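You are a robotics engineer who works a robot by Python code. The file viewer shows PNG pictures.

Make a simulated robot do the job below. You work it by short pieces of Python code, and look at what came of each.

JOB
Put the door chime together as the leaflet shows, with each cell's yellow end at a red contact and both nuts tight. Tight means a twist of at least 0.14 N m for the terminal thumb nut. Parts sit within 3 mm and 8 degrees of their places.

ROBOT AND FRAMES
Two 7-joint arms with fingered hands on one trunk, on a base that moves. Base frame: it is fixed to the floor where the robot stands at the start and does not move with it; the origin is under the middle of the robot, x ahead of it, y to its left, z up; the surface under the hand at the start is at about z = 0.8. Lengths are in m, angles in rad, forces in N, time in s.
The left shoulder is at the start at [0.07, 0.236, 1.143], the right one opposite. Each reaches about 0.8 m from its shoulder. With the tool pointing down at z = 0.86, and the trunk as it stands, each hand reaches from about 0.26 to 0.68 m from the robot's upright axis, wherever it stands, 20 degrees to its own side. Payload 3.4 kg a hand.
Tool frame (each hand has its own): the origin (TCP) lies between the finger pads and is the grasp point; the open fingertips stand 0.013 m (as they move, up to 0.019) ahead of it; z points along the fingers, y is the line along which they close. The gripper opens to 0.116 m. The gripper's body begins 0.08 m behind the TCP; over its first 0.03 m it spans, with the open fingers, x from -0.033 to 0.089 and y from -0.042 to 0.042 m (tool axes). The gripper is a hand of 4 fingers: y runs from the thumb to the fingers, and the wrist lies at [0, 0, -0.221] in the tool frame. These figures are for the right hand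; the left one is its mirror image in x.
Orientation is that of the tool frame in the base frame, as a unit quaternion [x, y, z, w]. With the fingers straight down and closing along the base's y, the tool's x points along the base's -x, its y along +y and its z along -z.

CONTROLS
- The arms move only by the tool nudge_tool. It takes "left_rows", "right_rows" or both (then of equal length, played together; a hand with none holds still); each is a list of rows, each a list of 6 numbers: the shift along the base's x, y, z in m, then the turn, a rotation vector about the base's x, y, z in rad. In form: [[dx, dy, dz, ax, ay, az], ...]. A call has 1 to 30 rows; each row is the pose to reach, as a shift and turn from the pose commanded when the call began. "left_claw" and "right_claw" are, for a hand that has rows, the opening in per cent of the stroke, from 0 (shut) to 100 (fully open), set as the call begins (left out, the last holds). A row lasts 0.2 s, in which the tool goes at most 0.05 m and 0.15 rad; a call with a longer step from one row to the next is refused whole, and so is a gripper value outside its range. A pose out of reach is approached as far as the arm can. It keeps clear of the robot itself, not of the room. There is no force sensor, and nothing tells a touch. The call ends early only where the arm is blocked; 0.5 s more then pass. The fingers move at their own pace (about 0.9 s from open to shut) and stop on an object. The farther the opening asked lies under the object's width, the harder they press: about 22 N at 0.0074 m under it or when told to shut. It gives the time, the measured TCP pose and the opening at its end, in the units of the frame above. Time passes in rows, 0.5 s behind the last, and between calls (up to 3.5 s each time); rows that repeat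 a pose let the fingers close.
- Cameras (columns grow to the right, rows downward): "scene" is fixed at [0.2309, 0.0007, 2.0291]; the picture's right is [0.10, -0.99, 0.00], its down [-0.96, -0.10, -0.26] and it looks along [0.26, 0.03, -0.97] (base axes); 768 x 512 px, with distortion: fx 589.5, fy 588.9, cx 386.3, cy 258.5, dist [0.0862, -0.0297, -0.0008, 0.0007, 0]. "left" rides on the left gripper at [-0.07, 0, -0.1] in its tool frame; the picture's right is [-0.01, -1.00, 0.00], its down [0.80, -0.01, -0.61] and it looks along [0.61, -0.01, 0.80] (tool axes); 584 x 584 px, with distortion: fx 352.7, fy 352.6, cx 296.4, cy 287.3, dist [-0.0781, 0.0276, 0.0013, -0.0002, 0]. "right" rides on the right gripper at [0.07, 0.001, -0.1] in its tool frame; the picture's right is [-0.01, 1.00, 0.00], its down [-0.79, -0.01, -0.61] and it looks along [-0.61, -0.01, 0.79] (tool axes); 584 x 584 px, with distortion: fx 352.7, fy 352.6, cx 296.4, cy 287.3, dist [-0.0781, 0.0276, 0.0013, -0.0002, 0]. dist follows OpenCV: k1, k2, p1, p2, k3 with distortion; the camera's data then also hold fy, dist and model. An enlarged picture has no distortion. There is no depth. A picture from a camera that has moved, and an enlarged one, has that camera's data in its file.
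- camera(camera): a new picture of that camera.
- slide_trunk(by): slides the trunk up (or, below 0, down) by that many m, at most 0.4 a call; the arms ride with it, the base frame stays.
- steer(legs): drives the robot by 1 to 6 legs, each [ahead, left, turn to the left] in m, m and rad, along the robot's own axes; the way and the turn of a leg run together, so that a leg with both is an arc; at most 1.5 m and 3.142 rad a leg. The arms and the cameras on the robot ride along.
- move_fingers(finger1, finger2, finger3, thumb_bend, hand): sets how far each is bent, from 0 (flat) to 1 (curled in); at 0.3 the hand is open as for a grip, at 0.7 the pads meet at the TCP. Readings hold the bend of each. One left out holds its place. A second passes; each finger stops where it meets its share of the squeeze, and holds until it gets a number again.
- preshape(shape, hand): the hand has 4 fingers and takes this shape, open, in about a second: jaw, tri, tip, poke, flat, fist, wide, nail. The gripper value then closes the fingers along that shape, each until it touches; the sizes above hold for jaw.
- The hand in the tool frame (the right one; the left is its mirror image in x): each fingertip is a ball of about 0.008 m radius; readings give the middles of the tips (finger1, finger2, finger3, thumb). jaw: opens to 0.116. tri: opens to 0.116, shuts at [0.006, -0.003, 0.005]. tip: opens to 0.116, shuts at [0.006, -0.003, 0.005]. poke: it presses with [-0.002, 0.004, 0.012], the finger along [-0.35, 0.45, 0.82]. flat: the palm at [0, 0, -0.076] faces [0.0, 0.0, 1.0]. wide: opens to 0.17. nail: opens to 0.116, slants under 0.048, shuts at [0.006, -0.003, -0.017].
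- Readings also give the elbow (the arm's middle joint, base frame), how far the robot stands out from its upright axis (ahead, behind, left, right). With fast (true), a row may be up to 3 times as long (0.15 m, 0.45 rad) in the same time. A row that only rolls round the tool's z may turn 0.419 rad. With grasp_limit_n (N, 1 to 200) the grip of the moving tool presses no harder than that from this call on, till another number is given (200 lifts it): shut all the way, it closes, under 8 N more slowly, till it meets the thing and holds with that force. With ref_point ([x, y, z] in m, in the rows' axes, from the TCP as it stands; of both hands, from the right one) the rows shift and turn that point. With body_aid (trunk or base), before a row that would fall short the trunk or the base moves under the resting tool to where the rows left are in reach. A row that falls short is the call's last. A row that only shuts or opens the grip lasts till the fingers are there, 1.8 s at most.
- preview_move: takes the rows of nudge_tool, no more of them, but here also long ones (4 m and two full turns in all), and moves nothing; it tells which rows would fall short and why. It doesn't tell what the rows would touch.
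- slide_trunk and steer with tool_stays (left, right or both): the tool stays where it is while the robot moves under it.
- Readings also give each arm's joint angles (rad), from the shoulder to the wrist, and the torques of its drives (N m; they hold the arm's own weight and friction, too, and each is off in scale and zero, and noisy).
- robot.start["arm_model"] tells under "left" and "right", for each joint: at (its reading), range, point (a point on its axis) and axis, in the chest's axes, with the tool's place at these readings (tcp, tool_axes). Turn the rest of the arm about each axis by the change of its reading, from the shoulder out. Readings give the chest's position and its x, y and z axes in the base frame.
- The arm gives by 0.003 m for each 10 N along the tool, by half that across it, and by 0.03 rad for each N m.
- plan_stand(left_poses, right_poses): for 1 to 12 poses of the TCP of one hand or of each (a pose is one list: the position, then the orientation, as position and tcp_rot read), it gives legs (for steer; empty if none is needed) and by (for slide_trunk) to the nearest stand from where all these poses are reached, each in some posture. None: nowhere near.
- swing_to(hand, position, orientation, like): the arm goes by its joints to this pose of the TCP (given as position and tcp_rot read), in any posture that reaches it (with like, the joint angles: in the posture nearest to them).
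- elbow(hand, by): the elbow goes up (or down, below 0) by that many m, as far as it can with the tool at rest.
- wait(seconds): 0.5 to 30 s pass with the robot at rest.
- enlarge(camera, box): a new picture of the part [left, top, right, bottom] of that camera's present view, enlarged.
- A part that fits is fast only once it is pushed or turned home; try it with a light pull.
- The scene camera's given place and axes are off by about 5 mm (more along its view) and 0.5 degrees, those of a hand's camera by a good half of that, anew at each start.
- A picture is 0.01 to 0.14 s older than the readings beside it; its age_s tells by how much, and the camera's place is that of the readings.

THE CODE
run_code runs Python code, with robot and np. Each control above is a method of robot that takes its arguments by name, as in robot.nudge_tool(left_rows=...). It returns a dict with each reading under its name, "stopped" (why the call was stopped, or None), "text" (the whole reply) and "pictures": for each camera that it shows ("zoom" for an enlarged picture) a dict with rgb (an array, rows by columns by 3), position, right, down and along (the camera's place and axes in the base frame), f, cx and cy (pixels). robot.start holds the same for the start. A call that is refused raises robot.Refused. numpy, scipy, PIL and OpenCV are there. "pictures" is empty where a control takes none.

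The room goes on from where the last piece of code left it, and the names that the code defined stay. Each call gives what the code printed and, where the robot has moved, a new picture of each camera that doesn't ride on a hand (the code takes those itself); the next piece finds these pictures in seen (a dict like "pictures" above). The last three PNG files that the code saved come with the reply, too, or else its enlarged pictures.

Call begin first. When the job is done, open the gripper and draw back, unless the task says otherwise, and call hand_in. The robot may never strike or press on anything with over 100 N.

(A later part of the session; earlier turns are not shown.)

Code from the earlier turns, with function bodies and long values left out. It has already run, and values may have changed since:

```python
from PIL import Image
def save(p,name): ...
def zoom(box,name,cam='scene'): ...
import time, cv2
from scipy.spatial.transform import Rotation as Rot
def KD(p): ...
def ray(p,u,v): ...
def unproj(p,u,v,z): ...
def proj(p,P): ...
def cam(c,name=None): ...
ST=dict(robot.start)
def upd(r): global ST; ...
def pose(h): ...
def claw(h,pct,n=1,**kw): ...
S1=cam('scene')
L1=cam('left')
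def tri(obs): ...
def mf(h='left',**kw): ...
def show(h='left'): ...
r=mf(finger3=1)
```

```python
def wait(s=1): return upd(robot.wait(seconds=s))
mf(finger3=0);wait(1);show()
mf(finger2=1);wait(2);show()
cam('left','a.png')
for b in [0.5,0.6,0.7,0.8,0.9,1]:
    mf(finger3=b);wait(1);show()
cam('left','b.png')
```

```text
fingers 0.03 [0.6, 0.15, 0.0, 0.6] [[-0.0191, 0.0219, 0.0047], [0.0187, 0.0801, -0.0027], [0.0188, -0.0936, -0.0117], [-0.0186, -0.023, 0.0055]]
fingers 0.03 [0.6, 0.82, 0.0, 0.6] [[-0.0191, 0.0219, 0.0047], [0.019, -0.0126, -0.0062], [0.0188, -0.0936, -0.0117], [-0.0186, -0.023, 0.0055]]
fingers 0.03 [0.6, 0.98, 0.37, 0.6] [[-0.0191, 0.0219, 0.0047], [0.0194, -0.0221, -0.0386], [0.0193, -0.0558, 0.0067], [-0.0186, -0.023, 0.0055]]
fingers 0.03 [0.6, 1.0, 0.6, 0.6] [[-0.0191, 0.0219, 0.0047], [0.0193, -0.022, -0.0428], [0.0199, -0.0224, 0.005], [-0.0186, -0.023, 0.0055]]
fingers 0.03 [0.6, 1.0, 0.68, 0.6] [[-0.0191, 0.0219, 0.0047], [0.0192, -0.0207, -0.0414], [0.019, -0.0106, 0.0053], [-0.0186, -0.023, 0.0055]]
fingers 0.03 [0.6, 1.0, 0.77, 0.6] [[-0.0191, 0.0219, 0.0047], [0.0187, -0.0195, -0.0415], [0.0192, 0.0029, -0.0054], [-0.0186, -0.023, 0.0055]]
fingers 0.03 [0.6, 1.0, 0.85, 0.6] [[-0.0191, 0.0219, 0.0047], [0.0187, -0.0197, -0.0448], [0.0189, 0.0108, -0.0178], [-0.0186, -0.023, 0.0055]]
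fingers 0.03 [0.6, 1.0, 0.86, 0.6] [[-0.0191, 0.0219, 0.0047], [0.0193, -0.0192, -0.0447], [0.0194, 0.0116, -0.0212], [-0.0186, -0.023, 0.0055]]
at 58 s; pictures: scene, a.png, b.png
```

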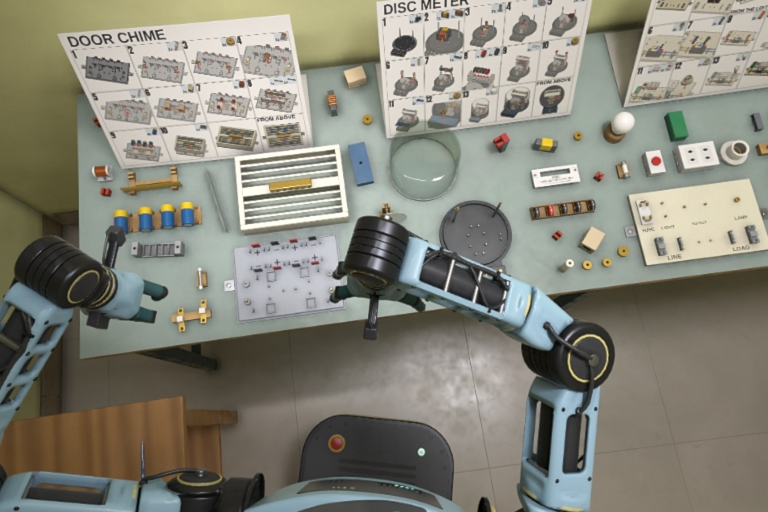

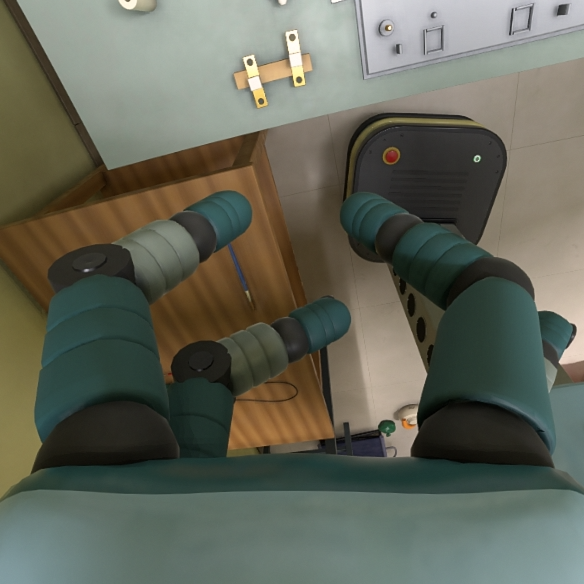

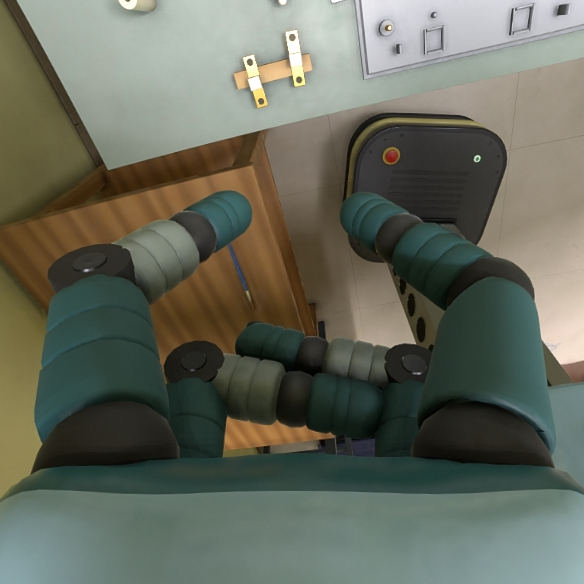

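```python
TH=np.radians(13.3)
Rt=Rot.from_euler('z',TH)
def W(u,v,z): return Rt.apply([u,v,z])
def T(P): return Rt.inv().apply(P)
def ori(phi,tilt=0,h='left',roll=0):
    # phi: heading (deg, table frame) in which the hand camera looks; tilt>0: fingers lean ahead (camera lower)
    a=np.radians(phi)+TH
    f=np.array([np.cos(a),np.sin(a),0]); z=np.array([0,0,-1.])
    side=np.cross(z,f)
    Rr_=Rot.from_rotvec(f*np.radians(roll))*Rot.from_rotvec(side*np.radians(tilt))
    x=f if h=='left' else -f
    return Rr_*Rot.from_matrix(np.array([x,np.cross(z,x),z]).T)
def mkrows(dp,rv,step=0.04,astep=0.13,smooth=True,nmin=1):
    n=int(max(nmin,np.ceil(np.linalg.norm(dp)/step),np.ceil(np.linalg.norm(rv)/astep)))
    return [list(np.r_[dp,rv]*(i+1)/n) for i in range(n)]
def rel(h,dp,rv=(0,0,0),step=0.04,astep=0.13,hold=0,**kw):
    rows=mkrows(np.array(dp,float),np.array(rv,float),step,astep)
    rows=[[float(x) for x in r] for r in rows]
    n=len(rows); k=int(np.ceil(n/(30-hold)))
    if k>1:
        for i in range(k):
            r=rel(h,np.array(dp)/k,np.array(rv)/k,step*1.001,astep*1.001,hold if i==k-1 else 0,**kw)
            if r.get('stopped'): break
        return r
    return upd(robot.nudge_tool(**{h+'_rows':rows+[rows[-1]]*hold},**kw))
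def where(h='left',off=(0,0,0)):
    p,R=pose(h); x=R.apply([1 if h=='left' else -1,0,0]); xt=T(x)
    y=T(R.apply([0,1,0]))
    print(h,'pt',T(p+R.apply(off)),'phi %.1f tilt %.1f roll %.1f'%(np.degrees(np.arctan2(xt[1],xt[0])),np.degrees(np.arcsin(xt[2])),np.degrees(np.arcsin(y[2]))),'q',ST[h+'_joint angles'],'w',ST[h+'_width'])
mf(finger3=0.83)
r=upd(robot.steer(legs=[[0,-0.03,float(TH)]]))
print(r['text'])
```

```text
time_s: 60.1
left_position: [0.2555, 0.4325, 1.1192]
left_tcp_rot: [-0.119, 0.993, -0.001, -0.002]
left_width: 0.03
left_shape: fingers
left_bend: [0.6, 1.0, 0.8, 0.6]
left_fingertips: [[-0.0191, 0.0219, 0.0047], [0.0194, -0.0189, -0.043], [0.0188, 0.0069, -0.0102], [-0.0186, -0.023, 0.0055]]
left_joint angles: [0.18, 1.936, 0.26, 1.939, 2.084, -1.831, 2.021]
left_joint torques: [4.16, 8.33, 6.87, -1.87, 0.17, -0.11, 0.05]
left_elbow: [-0.0351, 0.4661, 1.2512]
right_position: [0.3983, 0.0872, 1.136]
right_tcp_rot: [-0.119, 0.993, -0.001, -0.001]
right_width: 0.1157
right_shape: jaw
right_bend: [0.3, 0.3, 0.3, 0.3]
right_fingertips: [[0.0188, 0.0664, 0.0054], [-0.0194, 0.066, 0.005], [-0.0188, -0.0656, 0.0049], [0.0194, -0.0659, 0.0048]]
right_joint angles: [1.827, 0.124, -1.185, 1.421, 1.782, -2.012, -0.176]
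right_joint torques: [10.23, 1.84, 4.61, -0.32, 0.24, -0.03, 0.03]
right_elbow: [0.3896, -0.1882, 1.2235]
trunk travel left (down, up): [-0.65, 0.29]
robot x, y, heading: [0.001, -0.0271, 0.237]
stands out: [0.453, 0.263, 0.564, 0.31]
chest position: [0.0051, -0.0255, 1.1428]
chest axes: [[0.9721, 0.2344, -0.0027], [-0.2344, 0.9721, -0.0019], [0.0022, 0.0025, 1.0]]
at 60 s; pictures: scene
```

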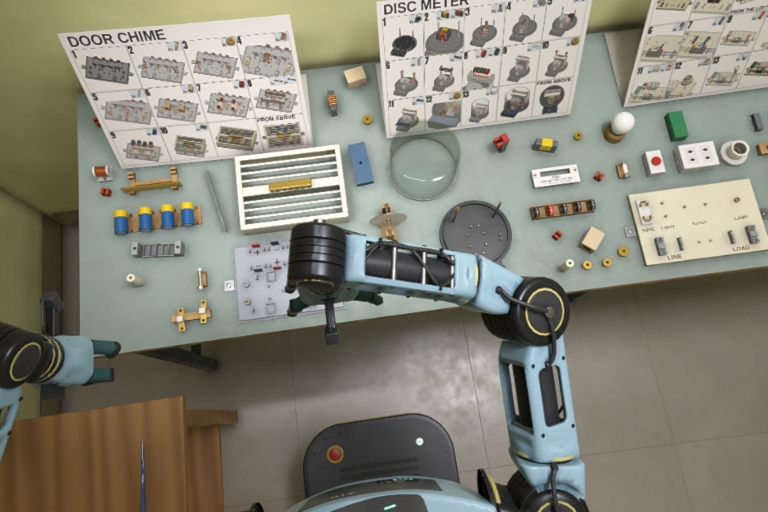

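```python
def goto(h,Pt,R=None,off=(0,0,0),step=0.04,astep=0.13,fix=0,hold=0,tol=0.0004,**kw):
    # Pt: table-frame place for the tool-frame point off
    for it in range(1+fix):
        p,R0=pose(h)
        R1=R0 if R is None else R
        rv=(R1*R0.inv()).as_rotvec()
        ref=R0.apply(off)
        dp=W(*Pt)-(p+ref)
        if it>0 and np.linalg.norm(dp)<tol and np.linalg.norm(rv)<0.004: break
        if np.linalg.norm(off)>0 and np.linalg.norm(rv)<1.5 and np.linalg.norm(dp)/step<28 and np.linalg.norm(rv)/astep<28:
            r=rel(h,dp,rv,step,astep,hold,ref_point=[float(x) for x in ref],**kw)
        else:
            r=rel(h,W(*Pt)-R1.apply(off)-p,rv,step,astep,hold,**kw)
        if r.get('stopped'): break
    return r
goto('right',(0.36,-0.33,1.12),ori(0,0,'right'));where('right')
where('left')
goto('left',(0.42,0.2,1.08));where('left')
rel('left',(0,0,0),(0,0,-np.pi),astep=0.3);where('left')
goto('left',(0.43,0.12,1.0),ori(0,-15),fix=1);where('left')
print(ST['left_elbow'])
cam('left','a.png');
```

```text
right pt [ 0.358  -0.3316  1.1194] phi -0.2 tilt 0.0 roll 0.1 q [2.122, 1.271, -1.513, 2.014, 1.998, -2.012, -0.717] w 0.1157
left pt [0.3473 0.3598 1.1197] phi -179.7 tilt 0.2 roll 0.0 q [0.176, 1.939, 0.262, 1.934, 2.086, -1.831, 2.018] w 0.03
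left pt [0.4215 0.1982 1.0785] phi -179.7 tilt 0.1 roll 0.0 q [-0.447, 2.393, 0.689, 1.878, 2.283, -1.426, 2.288] w 0.0302
left pt [0.4201 0.2    1.0802] phi 0.1 tilt -0.0 roll 0.1 q [-0.773, 2.206, 1.122, 1.885, 2.063, -1.642, -0.709] w 0.0302
left pt [0.4293 0.1194 1.0026] phi -0.1 tilt -15.2 roll 0.1 q [-1.042, 2.543, 1.112, 1.648, 2.203, -1.573, -0.679] w 0.0302
[0.1924, 0.3995, 1.2522]
at 70 s; pictures: scene, a.png
```

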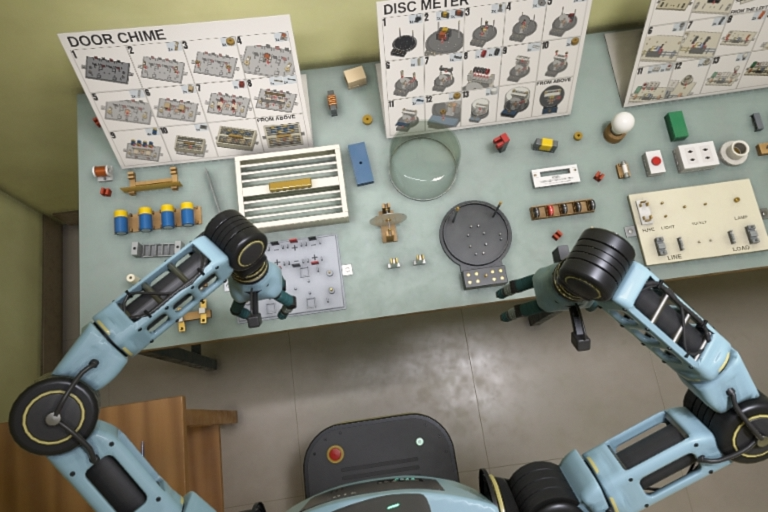

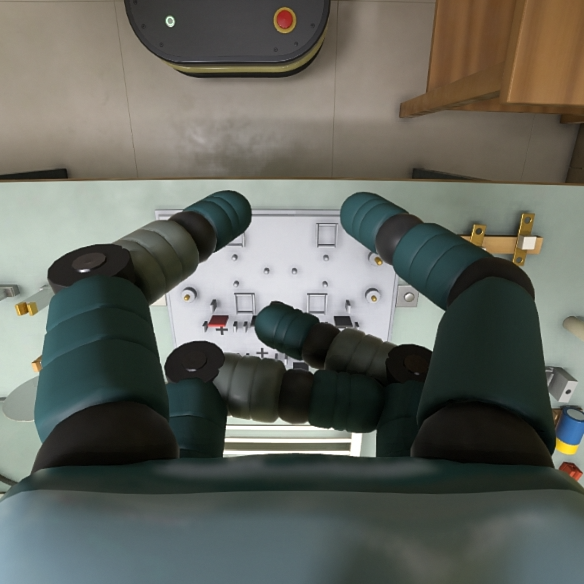

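```python
upd(robot.preshape(shape='jaw',hand='left'));wait(1);show()
VIEWS={}
def snap(key,c='left',name=None):
    p=cam(c,name); p['ST']=dict(ST); VIEWS[key]=p; return p
goto('left',(0.50,0.12,0.93),ori(0,-15));where('left')
snap('p0',name='a.png')
z=zoom([110,120,480,470],'b.png','left');print(z['rgb'].shape,{k:v for k,v in z.items() if k!='rgb'})
```

```text
jaw 0.116 [0.29, 0.3, 0.3, 0.25] [[-0.0197, 0.0672, 0.0049], [0.0189, 0.0651, 0.0051], [0.0184, -0.0663, 0.0048], [-0.0192, -0.0668, 0.0053]]
left pt [0.4487 0.119  0.9792] phi -0.1 tilt -14.8 roll 0.2 q [-1.148, 2.559, 1.162, 1.574, 2.124, -1.574, -0.702] w 0.116
(584, 584, 3) {'position': array([0.3682, 0.2108, 1.0936]), 'right': array([-0.2358,  0.9718, -0.0018]), 'down': array([0.8975, 0.2185, 0.3832]), 'along': array([ 0.3727,  0.0887, -0.9237]), 'f': 537.1, 'cx': 294.0, 'cy': 280.3, 'age_s': 0.044}
at 72 s; pictures: scene, a.png, b.png
```

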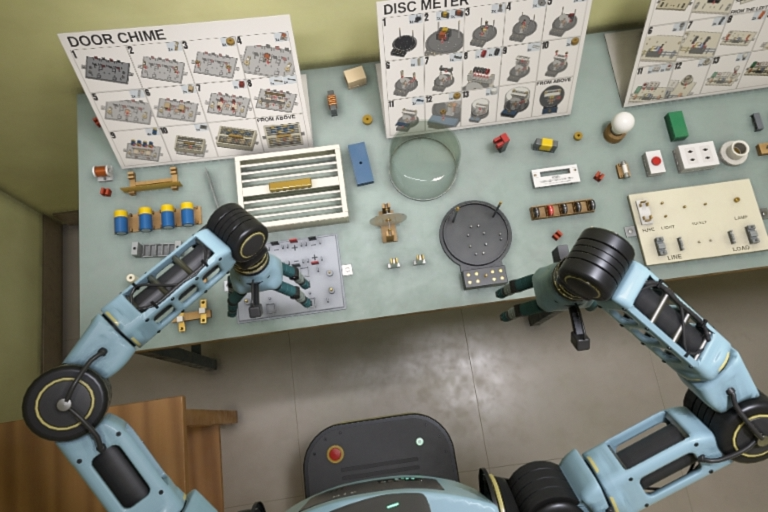

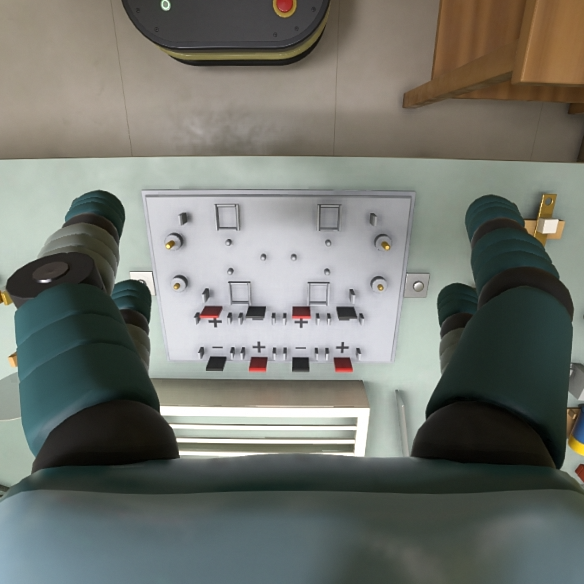

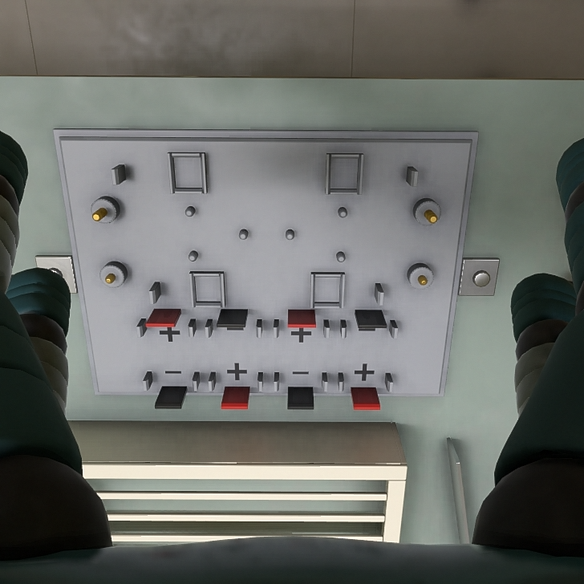

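```python
LAST=None
def upd(r):
    global ST,LAST
    LAST=r
    ST.update({k:v for k,v in r.items() if k not in('pictures','text')})
    if r.get('stopped'): print('STOPPED:',r['stopped'])
    for l in r['text'].split('\n'):
        k=l.split(':')[0]
        if k not in r and 'allow a turn' not in k: print('NOTE:',l)
    return r
r=upd(robot.elbow(hand='left',by=-0.12));where('left');print(ST['left_elbow'])
goto('left',(0.50,0.12,0.93),ori(0,-15));where('left');print(ST['left_elbow'])
snap('p1',name='a.png');
```

```text
left pt [0.4491 0.1188 0.9788] phi -0.1 tilt -14.7 roll 0.1 q [-1.148, 2.559, 1.161, 1.574, 2.122, -1.574, -0.702] w 0.116
[0.2037, 0.3966, 1.2332]
left pt [0.452  0.1201 0.9778] phi -0.1 tilt -14.7 roll 0.1 q [-1.152, 2.559, 1.159, 1.569, 2.121, -1.573, -0.707] w 0.116
[0.2074, 0.3963, 1.2344]
at 73 s; pictures: scene, a.png
```

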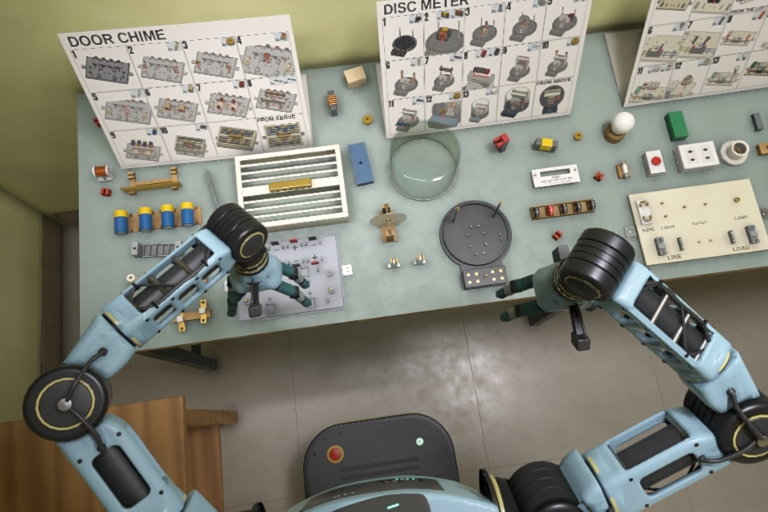

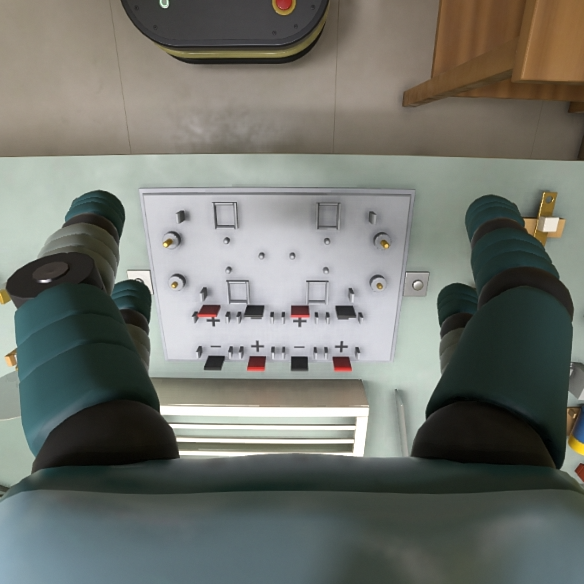

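```python
print(LAST['text']); print(LAST.keys())
AM=robot.start['arm_model']
from scipy.optimize import least_squares
def fk(h,q,chest=None):
    m=AM[h]; R=np.eye(3); t=np.zeros(3); pts=[]
    for i in range(7):
        a=np.array(m['axis'][i]);a/=np.linalg.norm(a);p=np.array(m['point'][i])
        pts.append(R@p+t)
        Ri=Rot.from_rotvec(a*(q[i]-m['at'][i])).as_matrix()
        t=t+R@(p-Ri@p);R=R@Ri
    P=R@np.array(m['tcp'])+t; Rtool=R@np.array(m['tool_axes']).T
    cp,C=(np.array(ST['chest position']),np.array(ST['chest axes']).T) if chest is None else chest
    return cp+C@P,Rot.from_matrix(C@Rtool),np.array([cp+C@x for x in pts])
for h in('left','right'):
    P,R,pts=fk(h,ST[h+'_joint angles']);print(P,ST[h+'_position'],R.as_quat(),ST[h+'_tcp_rot'],pts[3],ST[h+'_elbow'])
def ik(h,Pw,R,q0,chest=None,w=0.002):
    lim=np.array(AM[h]['range'])
    def f(q):
        P,Rr,_=fk(h,q,chest)
        return np.r_[P-Pw,0.3*(Rr*R.inv()).as_rotvec(),w*(q-q0)]
    s=least_squares(f,np.clip(q0,lim[:,0]+.03,lim[:,1]-.03),bounds=(lim[:,0]+.02,lim[:,1]-.02))
    return s.x,np.linalg.norm(s.fun[:6])
for P in [(0.45,0.12,0.98),(0.52,0.12,0.83),(0.5,0.3,0.83)]:
  for q0 in [[1.8,1,-1.4,1.6,1.8,-1.8,-0.7],[1.2,0.5,-1.,1.6,1.5,-1.5,-0.7]]:
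    q,e=ik('left',W(*P),ori(0,0),np.array(q0));print(P,q,round(e,4),T(fk('left',q)[2][3]))
```

```text
time_s: 73.4
left_position: [0.4122, 0.2209, 0.9778]
left_tcp_rot: [0.985, 0.114, -0.127, 0.016]
left_width: 0.116
left_shape: jaw
left_bend: [0.29, 0.3, 0.3, 0.25]
left_fingertips: [[-0.0197, 0.0672, 0.0049], [0.0189, 0.0651, 0.0051], [0.0184, -0.0663, 0.0048], [-0.0192, -0.0668, 0.0053]]
left_joint angles: [-1.152, 2.559, 1.159, 1.569, 2.121, -1.573, -0.707]
left_joint torques: [8.71, 0.94, 7.12, -1.63, 0.28, -0.08, 0.08]
left_elbow: [0.2074, 0.3963, 1.2344]
left hand out of reach, approached as far as the arm can: row 1 (row 1: joint 1, 2 at its end (1 is at the shoulder); short by 0.034 m and 0.0 rad)
right_position: [0.426, -0.2403, 1.1198]
right_tcp_rot: [-0.114, 0.994, 0.002, 0.0]
right_width: 0.1157
right_shape: jaw
right_bend: [0.3, 0.3, 0.3, 0.3]
right_fingertips: [[0.0188, 0.0664, 0.0054], [-0.0194, 0.066, 0.005], [-0.0188, -0.0656, 0.0049], [0.0194, -0.0659, 0.0048]]
right_joint angles: [2.122, 1.274, -1.513, 2.021, 2.0, -2.011, -0.716]
right_joint torques: [6.17, -3.22, 3.72, -1.86, 0.09, -0.03, -0.05]
right_elbow: [0.273, -0.4666, 1.2029]
left joints allow a turn about the tool's z of: [2.269, -3.665]
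trunk travel left (down, up): [-0.65, 0.29]
robot x, y, heading: [0.001, -0.0271, 0.235]
stands out: [0.568, 0.263, 0.439, 0.556]
chest position: [0.0063, -0.0277, 1.1442]
chest axes: [[0.9722, 0.2339, -0.0026], [-0.2339, 0.9723, 0.0006], [0.0026, 0.0, 1.0]]
dict_keys(['stopped', 'text', 'time_s', 'left_position', 'left_tcp_rot', 'left_width', 'left_shape', 'left_bend', 'left_fingertips', 'left_joint angles', 'left_joint torques', 'left_elbow', 'left hand out of reach, approached as far as the arm can', 'right_position', 'right_tcp_rot', 'right_width', 'right_shape', 'right_bend', 'right_fingertips', 'right_joint angles', 'right_joint torques', 'right_elbow', "left joints allow a turn about the tool's z of", 'trunk travel left (down, up)', 'robot x, y, heading', 'stands out', 'chest position', 'chest axes', 'pictures'])
[0.4087 0.2202 0.9797] [0.4122, 0.2209, 0.9778] [ 0.9852  0.114  -0.127   0.0154] [0.985, 0.114, -0.127, 0.016] [0.2072 0.3938 1.2332] [0.2074, 0.3963, 1.2344]
[ 0.4236 -0.2417  1.1204] [0.426, -0.2403, 1.1198] [-0.1152  0.9933  0.0016  0.0006] [-0.114, 0.994, 0.002, 0.0] [ 0.2748 -0.4683  1.2009] [0.273, -0.4666, 1.2029]
(0.45, 0.12, 0.98) [ 1.672   0.753  -1.5163  1.8329  1.6753 -1.6689 -0.4874] 0.0 [0.2835 0.3732 1.1687]
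(0.45, 0.12, 0.98) [ 1.3289  0.6838 -1.1075  1.8329  1.4629 -1.912  -0.4878] 0.0 [0.2903 0.3601 1.1027]
(0.52, 0.12, 0.83) [ 1.423   0.5743 -1.6482  1.4447  1.4671 -1.3977 -0.6905] 0.0 [0.3079 0.3318 1.1066]
(0.52, 0.12, 0.83) [ 1.1598  0.5494 -1.2723  1.4447  1.2175 -1.5959 -0.7366] 0.0 [0.296  0.3267 1.0537]
(0.5, 0.3, 0.83) [ 1.4211  1.022  -1.6541  1.5466  1.4979 -1.3571 -1.0391] 0.0 [0.2302 0.4254 1.1178]
(0.5, 0.3, 0.83) [ 1.0554  0.989  -1.1587  1.5466  1.2988 -1.5342 -1.0702] 0.0 [0.2209 0.4211 1.0702]
at 73 s; pictures: none, as the robot has not moved
```

```python
def upd(r):
    global ST,LAST
    LAST=r
    ST.update({k:v for k,v in r.items() if k not in('pictures','text')})
    if r.get('stopped'): print('STOPPED:',r['stopped'])
    for k in r:
        if k not in robot.start and 'allow a turn' not in k:
            print('NOTE:',k,r[k]); r['short']=True; break
    return r
goto('left',(0.40,0.25,1.10),ori(0,0));where('left')
Pw=W(0.42,0.25,1.10);q,e=ik('left',Pw,ori(0,0),np.array([1.8,1,-1.4,1.6,1.8,-1.8,-0.7]));print(q,e)
try:
    r=upd(robot.swing_to(hand='left',position=[float(x) for x in Pw],orientation=[float(x) for x in ori(0,0).as_quat()],like=[float(x) for x in q]))
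except robot.Refused as ex: print(ex)
where('left');print(T(ST['left_elbow']))
```

```text
left pt [0.3958 0.2535 1.1014] phi 0.0 tilt -0.0 roll 0.2 q [-0.639, 2.035, 1.063, 1.937, 2.054, -1.751, -0.803] w 0.116
[ 1.8696  1.0713 -1.3789  1.8238  1.8418 -1.9672 -0.753 ] 5.189479857355979e-06
left pt [0.4201 0.251  1.1008] phi 0.1 tilt -0.1 roll -0.1 q [1.937, 1.073, -1.44, 1.831, 1.871, -1.957, -0.747] w 0.116
[0.2097 0.4353 1.1996]
at 79 s; pictures: scene
```

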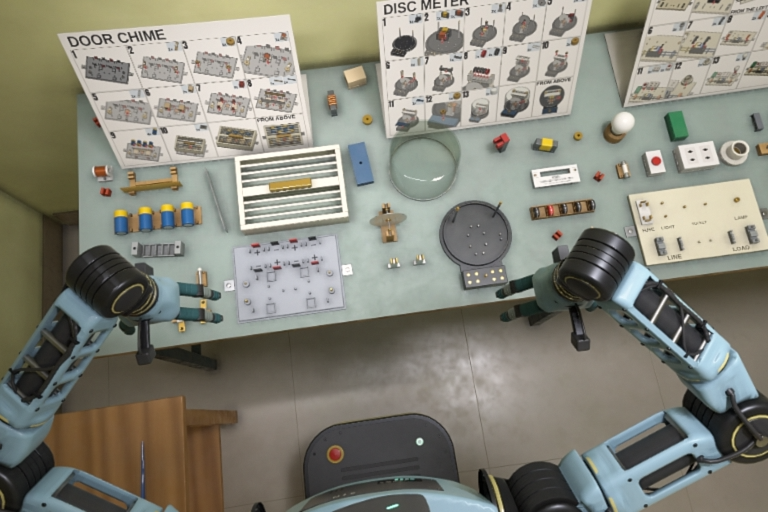

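```python
def look(Pt,phi,tilt,d,h='left',lift=0.0,**kw):
    a=np.array([0.61,0,0.8])+lift*np.array([-0.8,0,0.61])
    off=np.array([-0.07,0,-0.1])+a*d
    if h=='right': off[0]*=-1
    R=ori(phi,tilt,h)
    tcp=np.array(Pt)-T(R.apply(off))
    assert tcp[2]>kw.pop('zmin',0.87),tcp
    return goto(h,tcp,R,**kw)
PC=(0.525,0.12,0.81)
goto('left',(0.42,0.15,1.0),ori(0,-10))
for i,(phi,tilt,d) in enumerate([(0,-20,0.22),(0,5,0.24),(-45,-10,0.23),(-90,-10,0.24),(-30,-30,0.26),(45,-10,0.23),(90,-10,0.24),(135,-10,0.23),(180,-5,0.23)]):
    r=look(PC,phi,tilt,d); where('left')
    if r.get('short'): break
    wait(0.5)
    snap('c%d'%i)
def sheet(ps,name,cols=3,sc=1):
    ims=[p['rgb'] if isinstance(p,dict) else p for p in ps]
    while len(ims)%cols: ims.append(np.zeros_like(ims[0]))
    im=np.vstack([np.hstack(ims[i:i+cols]) for i in range(0,len(ims),cols)])
    if sc!=1: im=cv2.resize(im,None,fx=sc,fy=sc,interpolation=cv2.INTER_AREA if sc<1 else cv2.INTER_CUBIC)
    Image.fromarray(im).save(name)
sheet([VIEWS[k] for k in VIEWS if k[0]=='c'],'a.png')
```

```text
left pt [0.4872 0.1204 0.9047] phi -0.3 tilt -20.4 roll -0.1 q [1.574, 0.461, -1.674, 1.222, 1.85, -1.737, -0.813] w 0.116
left pt [0.4409 0.1199 0.8925] phi -0.2 tilt 5.1 roll -0.2 q [1.614, 0.803, -1.71, 1.983, 1.47, -1.428, -0.389] w 0.116
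left pt [0.4889 0.1555 0.9065] phi -44.6 tilt -9.9 roll 0.3 q [1.623, 0.635, -1.698, 1.538, 1.639, -1.644, -1.456] w 0.116
left pt [0.5225 0.1791 0.9125] phi -90.3 tilt -9.9 roll 0.3 q [1.655, 0.642, -1.719, 1.504, 1.531, -1.611, -2.293] w 0.116
left pt [0.5067 0.1308 0.9479] phi -30.3 tilt -30.4 roll -0.1 q [1.693, 0.18, -1.869, 0.852, 1.897, -1.969, -1.461] w 0.116
left pt [0.4856 0.0823 0.9042] phi 45.1 tilt -9.9 roll 0.0 q [1.763, 0.56, -1.902, 1.538, 1.918, -1.328, 0.103] w 0.116
left pt [0.5256 0.0627 0.9149] phi 90.3 tilt -9.9 roll 0.0 q [1.81, 0.492, -1.937, 1.452, 1.929, -1.216, 0.86] w 0.116
left pt [0.5607 0.0808 0.9044] phi 134.8 tilt -9.8 roll -0.2 q [1.841, 0.459, -2.039, 1.4, 1.873, -1.11, 1.618] w 0.116
left pt [0.5887 0.1188 0.8985] phi 179.9 tilt -5.3 roll -0.2 q [1.864, 0.363, -2.154, 1.204, 1.955, -1.176, 2.274] w 0.116
at 104 s; pictures: scene, a.png
```

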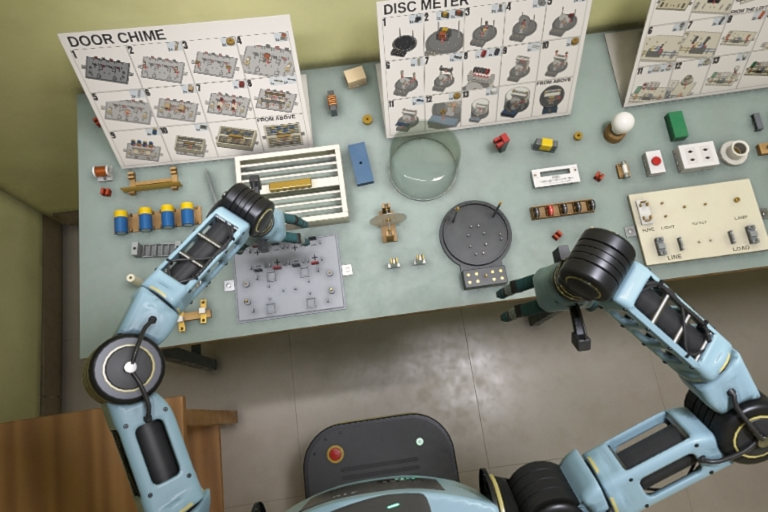

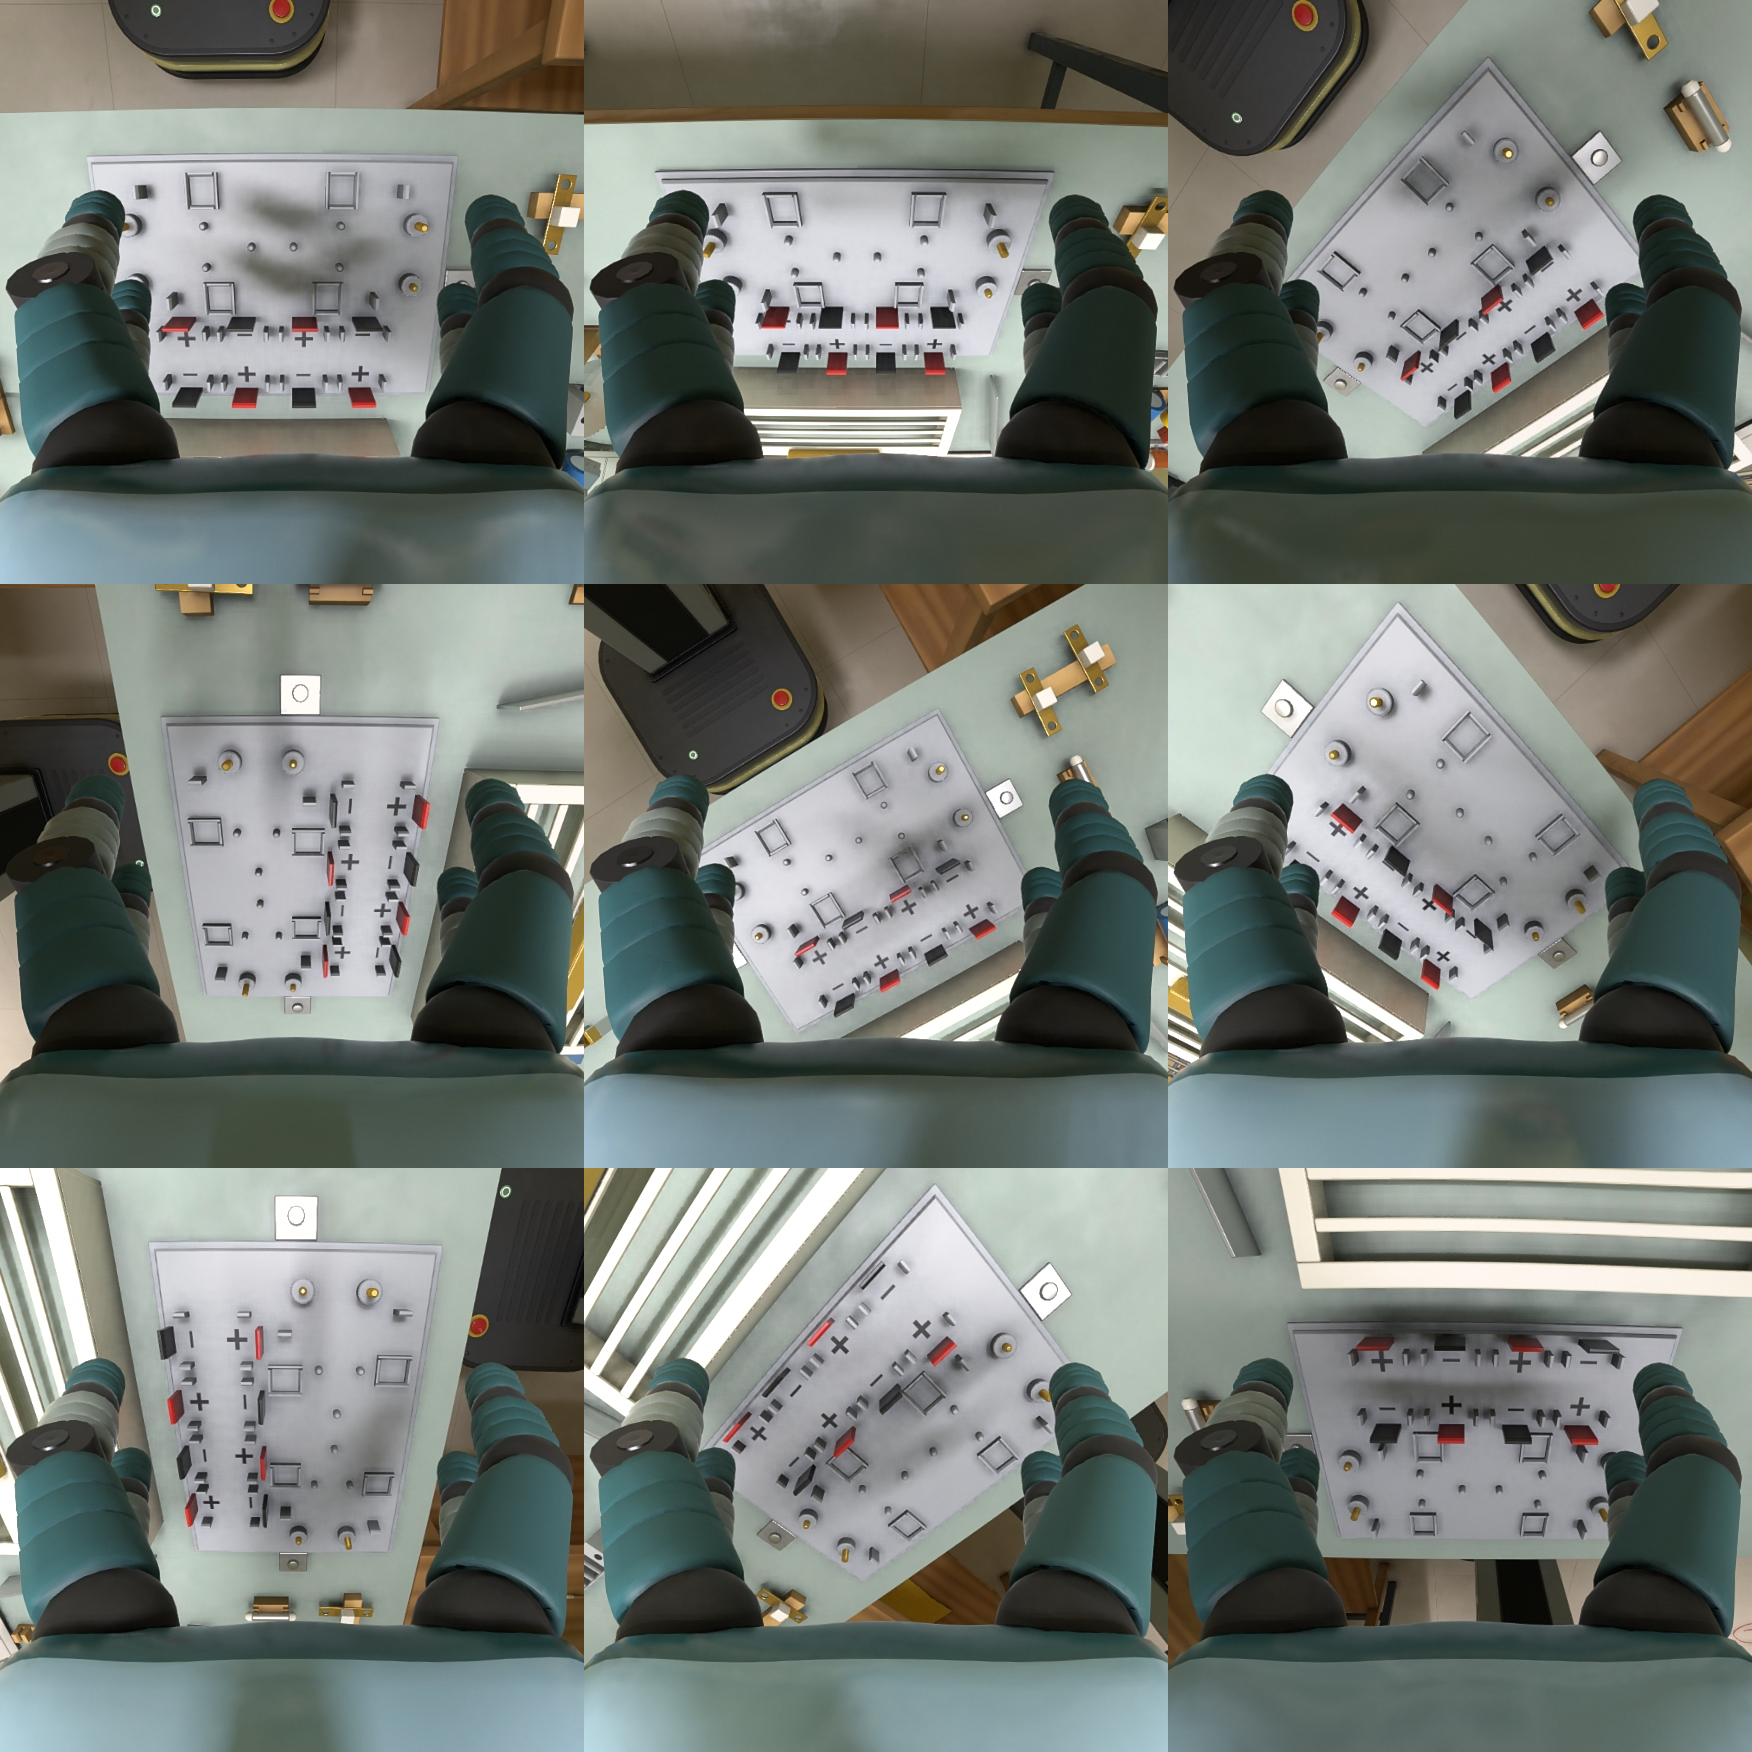

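```python
raw={
'c0':dict(P1=(360,374),P2=(304,339),P3=(246,374),P4=(186,339),FL=(458,155),FR=(87,157),cl=(293.5,246.5),cr=(251.5,246.5),blf=(340.5,226),brf=(203.5,226),blb=(338.5,267.5),brb=(206,267.5)),
'c1':dict(P1=(934,343),P3=(837,344),FL=(1054,171),FR=(656,170),cl=(877.5,257),cr=(838,257),blf=(924.5,240.5),brf=(789,240.5),blb=(919.5,272),brb=(796,271.5)),
'c2':dict(P1=(1574,295),P2=(1504,306),P3=(1489,359),P4=(1427,367),FL=(1488,57),TL=(1599,157),TR=(1341,383),cl=(1432.5,251.5),cr=(1405.5,277),blf=(1449,207),brf=(1362,291),blb=(1479,236),brb=(1391,315)),
'c3':dict(P1=(396,806),P2=(350,862),P3=(382,910),P4=(342,952),FL=(162,716),BL=(439,718),TL=(300.5,693),TR=(297,1007),cl=(258.5,871),cr=(260,903),blf=(237,832),brf=(244,935.5),blb=(277,832),brb=(278.5,936)),
'c4':dict(P1=(971,912),P2=(908,908),P3=(881,961),P4=(819,958),FL=(939,709),TL=(1006.5,798),cl=(858.5,840.5),cr=(829.5,857.5)),
'c5':dict(P1=(1443,957),P2=(1432,905),P3=(1360,892),P4=(1338,829),FR=(1398,602),TR=(1286,707),TL=(1557,954),cl=(1488,840),cr=(1459.5,812.5),brf=(1440,763.5),blf=(1533,856),blb=(1503.5,880)),
'c6':dict(P4=(237,1339),P3=(199,1402),P2=(244,1456),P1=(211,1502),BR=(149,1242),FR=(442,1245),TR=(296,1215.5),TL=(293,1562),cr=(337,1414),cl=(334,1448.5),brb=(319,1370.5),brf=(360.5,1371),blb=(314.5,1483.5),blf=(350.5,1484.5)),
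'c7':dict(P4=(921,1329),P3=(840,1345),P2=(829,1420),P1=(758,1433),BR=(935,1184),TR=(1048,1291),TL=(775,1536),cr=(933,1451),cl=(904.5,1474.5),brb=(952,1409),brf=(979,1436),blf=(888,1510)),
'c8':dict(P1=(1381,1362),P2=(1451,1405),P3=(1520,1362),P4=(1579,1406),BL=(1288,1322),BR=(1682,1325),cl=(1462,1489),cr=(1498.5,1489.5),blb=(1421.5,1473),brb=(1540,1474),blf=(1422,1503),brf=(1536,1503.5))}
obs=[]
for k,d in raw.items():
    i=int(k[1]);ox,oy=584*(i%3),584*(i//3)
    for n,(u,v) in d.items(): obs.append((k,n,u-ox-0.5,v-oy-0.5))
CAL={'left':np.zeros(6),'right':np.zeros(6)}
def corr(p,c,e=None):
    q=dict(p); R=np.array([p['right'],p['down'],p['along']]).T
    U,_,Vt=np.linalg.svd(R);R=U@Vt
    pos=np.array(p['position'])+R@c[:3]; R=R@Rot.from_rotvec(c[3:]).as_matrix()
    if e is not None:
        tcp=pos+R[:,2]*0.12; Re=Rot.from_rotvec(e[3:]).as_matrix()
        pos=tcp+Re@(pos-tcp)+e[:3]; R=Re@R
    q['position']=pos;q['right'],q['down'],q['along']=R.T
    return q
def bundle(obs,h='left',fixed={},sp=0.0004,sr=0.001,c0=None):
    keys=sorted({o[0] for o in obs}); names=sorted({o[1] for o in obs}-set(fixed))
    X0=np.array([tri([(VIEWS[k],u,v) for k,n,u,v in obs if n==nm])[0] for nm in names]).reshape(-1,3)
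    def un(x): return x[:6],x[6:6+6*len(keys)].reshape(-1,6),x[6+6*len(keys):].reshape(-1,3)
    def f(x):
        c,E,X=un(x);res=[];D=dict(zip(names,X));D.update(fixed)
        for k,e in zip(keys,E):
            p=corr(VIEWS[k],c,e);oo=[o for o in obs if o[0]==k]
            res.append(((proj(p,[D[o[1]] for o in oo])-np.array([o[2:] for o in oo]))/0.6).ravel())
        return np.r_[np.concatenate(res),(E[:,:3]/sp).ravel(),(E[:,3:]/sr).ravel(),c[:3]/0.004,c[3:]/0.008]
    s=least_squares(f,np.r_[np.zeros(6+6*len(keys)),X0.ravel()],x_scale=0.001,loss='soft_l1')
    c,E,X=un(s.x); cov=np.linalg.inv(s.jac.T@s.jac)
    print('rms px',np.sqrt(np.mean(s.fun[:2*len(obs)]**2))*0.6,'c',c,'sd',np.sqrt(np.diag(cov))[:6])
    return c,dict(zip(keys,E)),dict(zip(names,X))
c,E,X=bundle(obs)
for k in E: print(k,E[k])
for n in X: print(n,T(X[n]))
```

```text
rms px 0.5184560515098969 c [ 0.0015  0.0021  0.0001  0.0025 -0.0006  0.0034] sd [0.0009 0.0009 0.0034 0.0028 0.0037 0.0067]
c0 [-0.0001  0.0005 -0.0005  0.0002 -0.     -0.0002]
c1 [-0.0001 -0.0003 -0.0008 -0.0002  0.0001  0.0001]
c2 [-0.0003 -0.0005  0.0002 -0.0004  0.0002  0.    ]
c3 [ 0.0001  0.0004 -0.0001  0.0007  0.      0.0001]
c4 [-0.0002  0.     -0.     -0.      0.0002  0.0004]
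c5 [ 0.0011  0.0008  0.0013  0.0002 -0.0002 -0.0001]
c6 [ 0.0005  0.0003 -0.0002  0.0004 -0.0002 -0.0002]
c7 [-0.0002 -0.0009  0.0003 -0.0005  0.0001  0.0004]
c8 [ 0.0001 -0.0004  0.0003 -0.0004  0.0001 -0.0007]
BL [0.6091 0.2191 0.7999]
BR [ 0.6085 -0.0055  0.8   ]
FL [0.4438 0.22   0.7998]
FR [ 0.4429 -0.0054  0.7993]
P1 [0.5881 0.1664 0.8067]
P2 [0.561  0.1269 0.807 ]
P3 [0.5878 0.0873 0.8065]
P4 [0.5609 0.0479 0.8062]
TL [0.5266 0.2319 0.8014]
TR [ 0.5254 -0.0177  0.8022]
blb [0.5114 0.1485 0.8076]
blf [0.4854 0.1488 0.8084]
brb [0.511  0.066  0.8081]
brf [0.4852 0.0659 0.8085]
cl [0.4984 0.1202 0.8079]
cr [0.4982 0.0947 0.8083]
at 104 s; pictures: none, as the robot has not moved
```

```python
def campose_tool(p,h='left'):
    st=p['ST'];P=np.array(st[h+'_position']);R=Rot.from_quat(st[h+'_tcp_rot'])
    Rc=Rot.from_matrix(np.array([p['right'],p['down'],p['along']]).T)
    return R.inv().apply(np.array(p['position'])-P),(R.inv()*Rc)
ps=[];rs=[]
for k in VIEWS:
    a,b=campose_tool(VIEWS[k]);ps.append(a);rs.append(b);print(k,a,b.as_rotvec())
look(PC,90,-10,0.26);
look(PC,0,-10,0.26);
claw('left',15,3);show()
pf=snap('f15')
z=zoom([236,170,356,340],'a.png','left');z['ST']=dict(ST);VIEWS['f15z']=z
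print(z['rgb'].shape,z['f'],z['cx'],z['cy'])
P,R=pose('left')
tips=np.array([[-.019,0.0165,0.0045],[.019,0.0165,0.0045],[.019,-0.0165,0.0045],[-.019,-0.0165,0.0045]])
print(proj(z,P+R.apply(tips)),proj(corr(z,c),P+R.apply(tips)))
```

```text
p0 [-0.0698 -0.0009 -0.0999] [-0.5087  0.5134 -1.5167]
p1 [-0.0704 -0.0017 -0.0996] [-0.5094  0.5117 -1.519 ]
c0 [-0.069   0.0013 -0.0999] [-0.5054  0.5139 -1.5162]
c1 [-0.0699  0.0006 -0.1005] [-0.5084  0.5146 -1.5189]
c2 [-0.0713 -0.0008 -0.0993] [-0.5081  0.5131 -1.5168]
c3 [-0.0716 -0.0001 -0.1   ] [-0.5095  0.5125 -1.5174]
c4 [-0.0707  0.0006 -0.0979] [-0.5086  0.5161 -1.5177]
c5 [-0.0696 -0.0009 -0.0989] [-0.5047  0.5126 -1.5204]
c6 [-0.0694  0.0003 -0.0999] [-0.5079  0.5117 -1.5163]
c7 [-0.07    0.003  -0.1004] [-0.5078  0.5116 -1.5171]
c8 [-0.0692  0.0021 -0.1008] [-0.5083  0.5106 -1.5212]
jaw 0.0173 [0.64, 0.64, 0.64, 0.64] [[-0.0185, 0.0166, 0.005], [0.0186, 0.0163, 0.0049], [0.0198, -0.017, 0.0055], [-0.0191, -0.0177, 0.0039]]
(584, 584, 3) 1199.8 293.3 404.0
[[ 99.0196 158.1521]
 [128.4535 466.1846]
 [418.8648 468.3994]
 [448.2634 161.3609]] [[ 83.2424 139.879 ]
 [116.2566 451.6972]
 [407.0267 452.9498]
 [432.7694 141.8822]]
at 113 s; pictures: scene, a.png
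```

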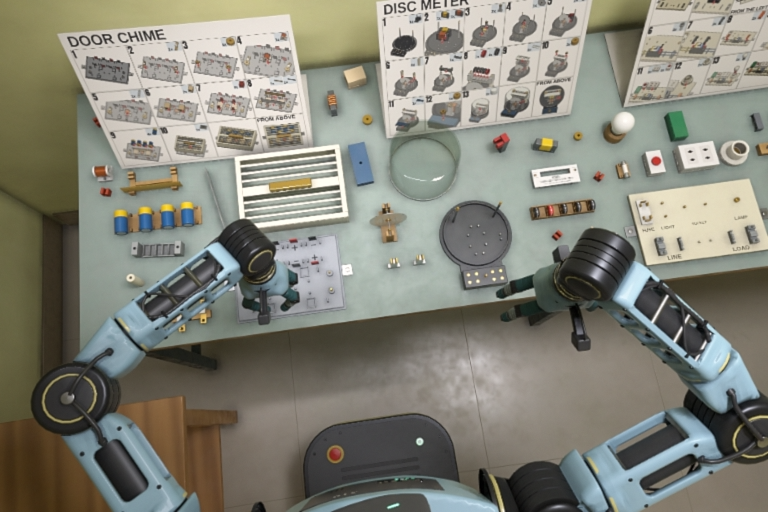

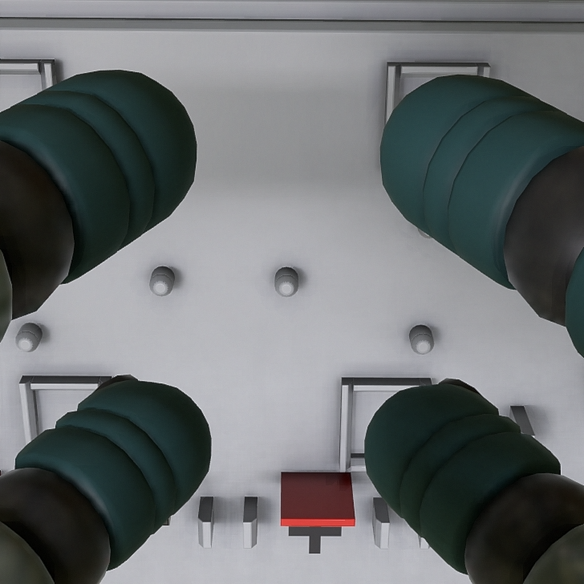

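```python
def camdirs(p,uv):
    K,d=KD(p)
    xy=cv2.undistortPointsIter(np.array(uv,float).reshape(-1,1,2),K,d,None,None,(3,50,1e-9))[:,0]
    D=np.c_[xy,np.ones(len(xy))];return D/np.linalg.norm(D,axis=1,keepdims=True)
def fitball(p,c0,r0,a0,a1):
    g=p['rgb'].astype(float).sum(2);pts=[]
    from scipy.ndimage import map_coordinates,gaussian_filter
    g=gaussian_filter(g,1)
    for a in np.radians(np.linspace(a0,a1,40)):
        rr=np.arange(r0*0.8,r0*1.2,0.25);x=c0[0]+rr*np.cos(a);y=c0[1]-rr*np.sin(a)
        v=map_coordinates(g,[y,x],order=1);dv=np.gradient(v);i=np.argmax(dv);pts.append((x[i],y[i]))
    D=camdirs(p,pts);d0=camdirs(p,[c0])[0]
    def f(x):
        d=np.r_[x[:2],1];d/=np.linalg.norm(d);return (np.arccos(D@d)-x[2])*p['f']
    s=least_squares(f,[d0[0]/d0[2],d0[1]/d0[2],r0/p['f']],loss='soft_l1',f_scale=0.5)
    d=np.r_[s.x[:2],1];d/=np.linalg.norm(d)
    return d,s.x[2],np.median(abs(s.fun))
z=VIEWS['f15z']
B=[fitball(z,(113,154),84,-45,100),fitball(z,(464,159),84,80,225),fitball(z,(141,451),70,-40,90),fitball(z,(435,451),70,90,220)]
for d,a,e in B: print(d*0.008/np.sin(a),a,e,d[:2]/d[2]*z['f']+[z['cx'],z['cy']])
Rm=Rot.concatenate(rs).mean();pm=np.mean(ps,0);print(Rm.as_matrix().T,pm)
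for t in tips: print(Rm.inv().apply(t-pm))
```

```text
[-0.0177 -0.0254  0.1208] 0.06418046095677264 0.30114109354096874 [117.2989 151.5475]
[ 0.0166 -0.0248  0.1202] 0.06465535102582327 0.2832979048928644 [458.9394 156.2905]
[-0.0179  0.0052  0.1452] 0.054668438631160485 0.31921692383041234 [145.2557 446.9025]
[0.0162 0.0054 0.1393] 0.05703166506534153 0.44010105677140493 [432.8078 450.5677]
[[-0.0085 -1.     -0.0004]
 [ 0.7953 -0.0065 -0.6062]
 [ 0.6061 -0.0055  0.7953]] [-0.0701  0.0003 -0.0997]
[-0.0167 -0.0227  0.1138]
[-0.017   0.0075  0.1368]
[0.016  0.0078 0.137 ]
[ 0.0163 -0.0225  0.1139]
at 113 s; pictures: none, as the robot has not moved
```

```python
FT=[]
def tipobs(h='left'):
    p=cam(h); w=ST[h+'_width']; tp=np.array(ST[h+'_fingertips'])
    return p,w,tp
ims=[]
for pct in [65,45,30]:
    claw('left',pct,4);wait(0.5)
    z=zoom([126,130,466,470],'z.png','left');FT.append((z,ST['left_width'],np.array(ST['left_fingertips'])));ims.append(z);show()
sheet(ims,'a.png')
import os;os.remove('z.png')
```

```text
jaw 0.0761 [0.44, 0.44, 0.44, 0.44] [[-0.0188, 0.0463, 0.0054], [0.0193, 0.0454, 0.0046], [0.0193, -0.0449, 0.0044], [-0.0187, -0.045, 0.0046]]
jaw 0.0522 [0.52, 0.52, 0.52, 0.52] [[-0.0189, 0.0331, 0.0055], [0.0189, 0.0342, 0.0049], [0.0187, -0.0338, 0.0048], [-0.0187, -0.0346, 0.005]]
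jaw 0.0351 [0.58, 0.58, 0.58, 0.58] [[-0.019, 0.025, 0.0054], [0.0199, 0.0252, 0.0055], [0.0196, -0.0249, 0.0055], [-0.019, -0.0256, 0.0038]]
at 119 s; pictures: scene, a.png
```

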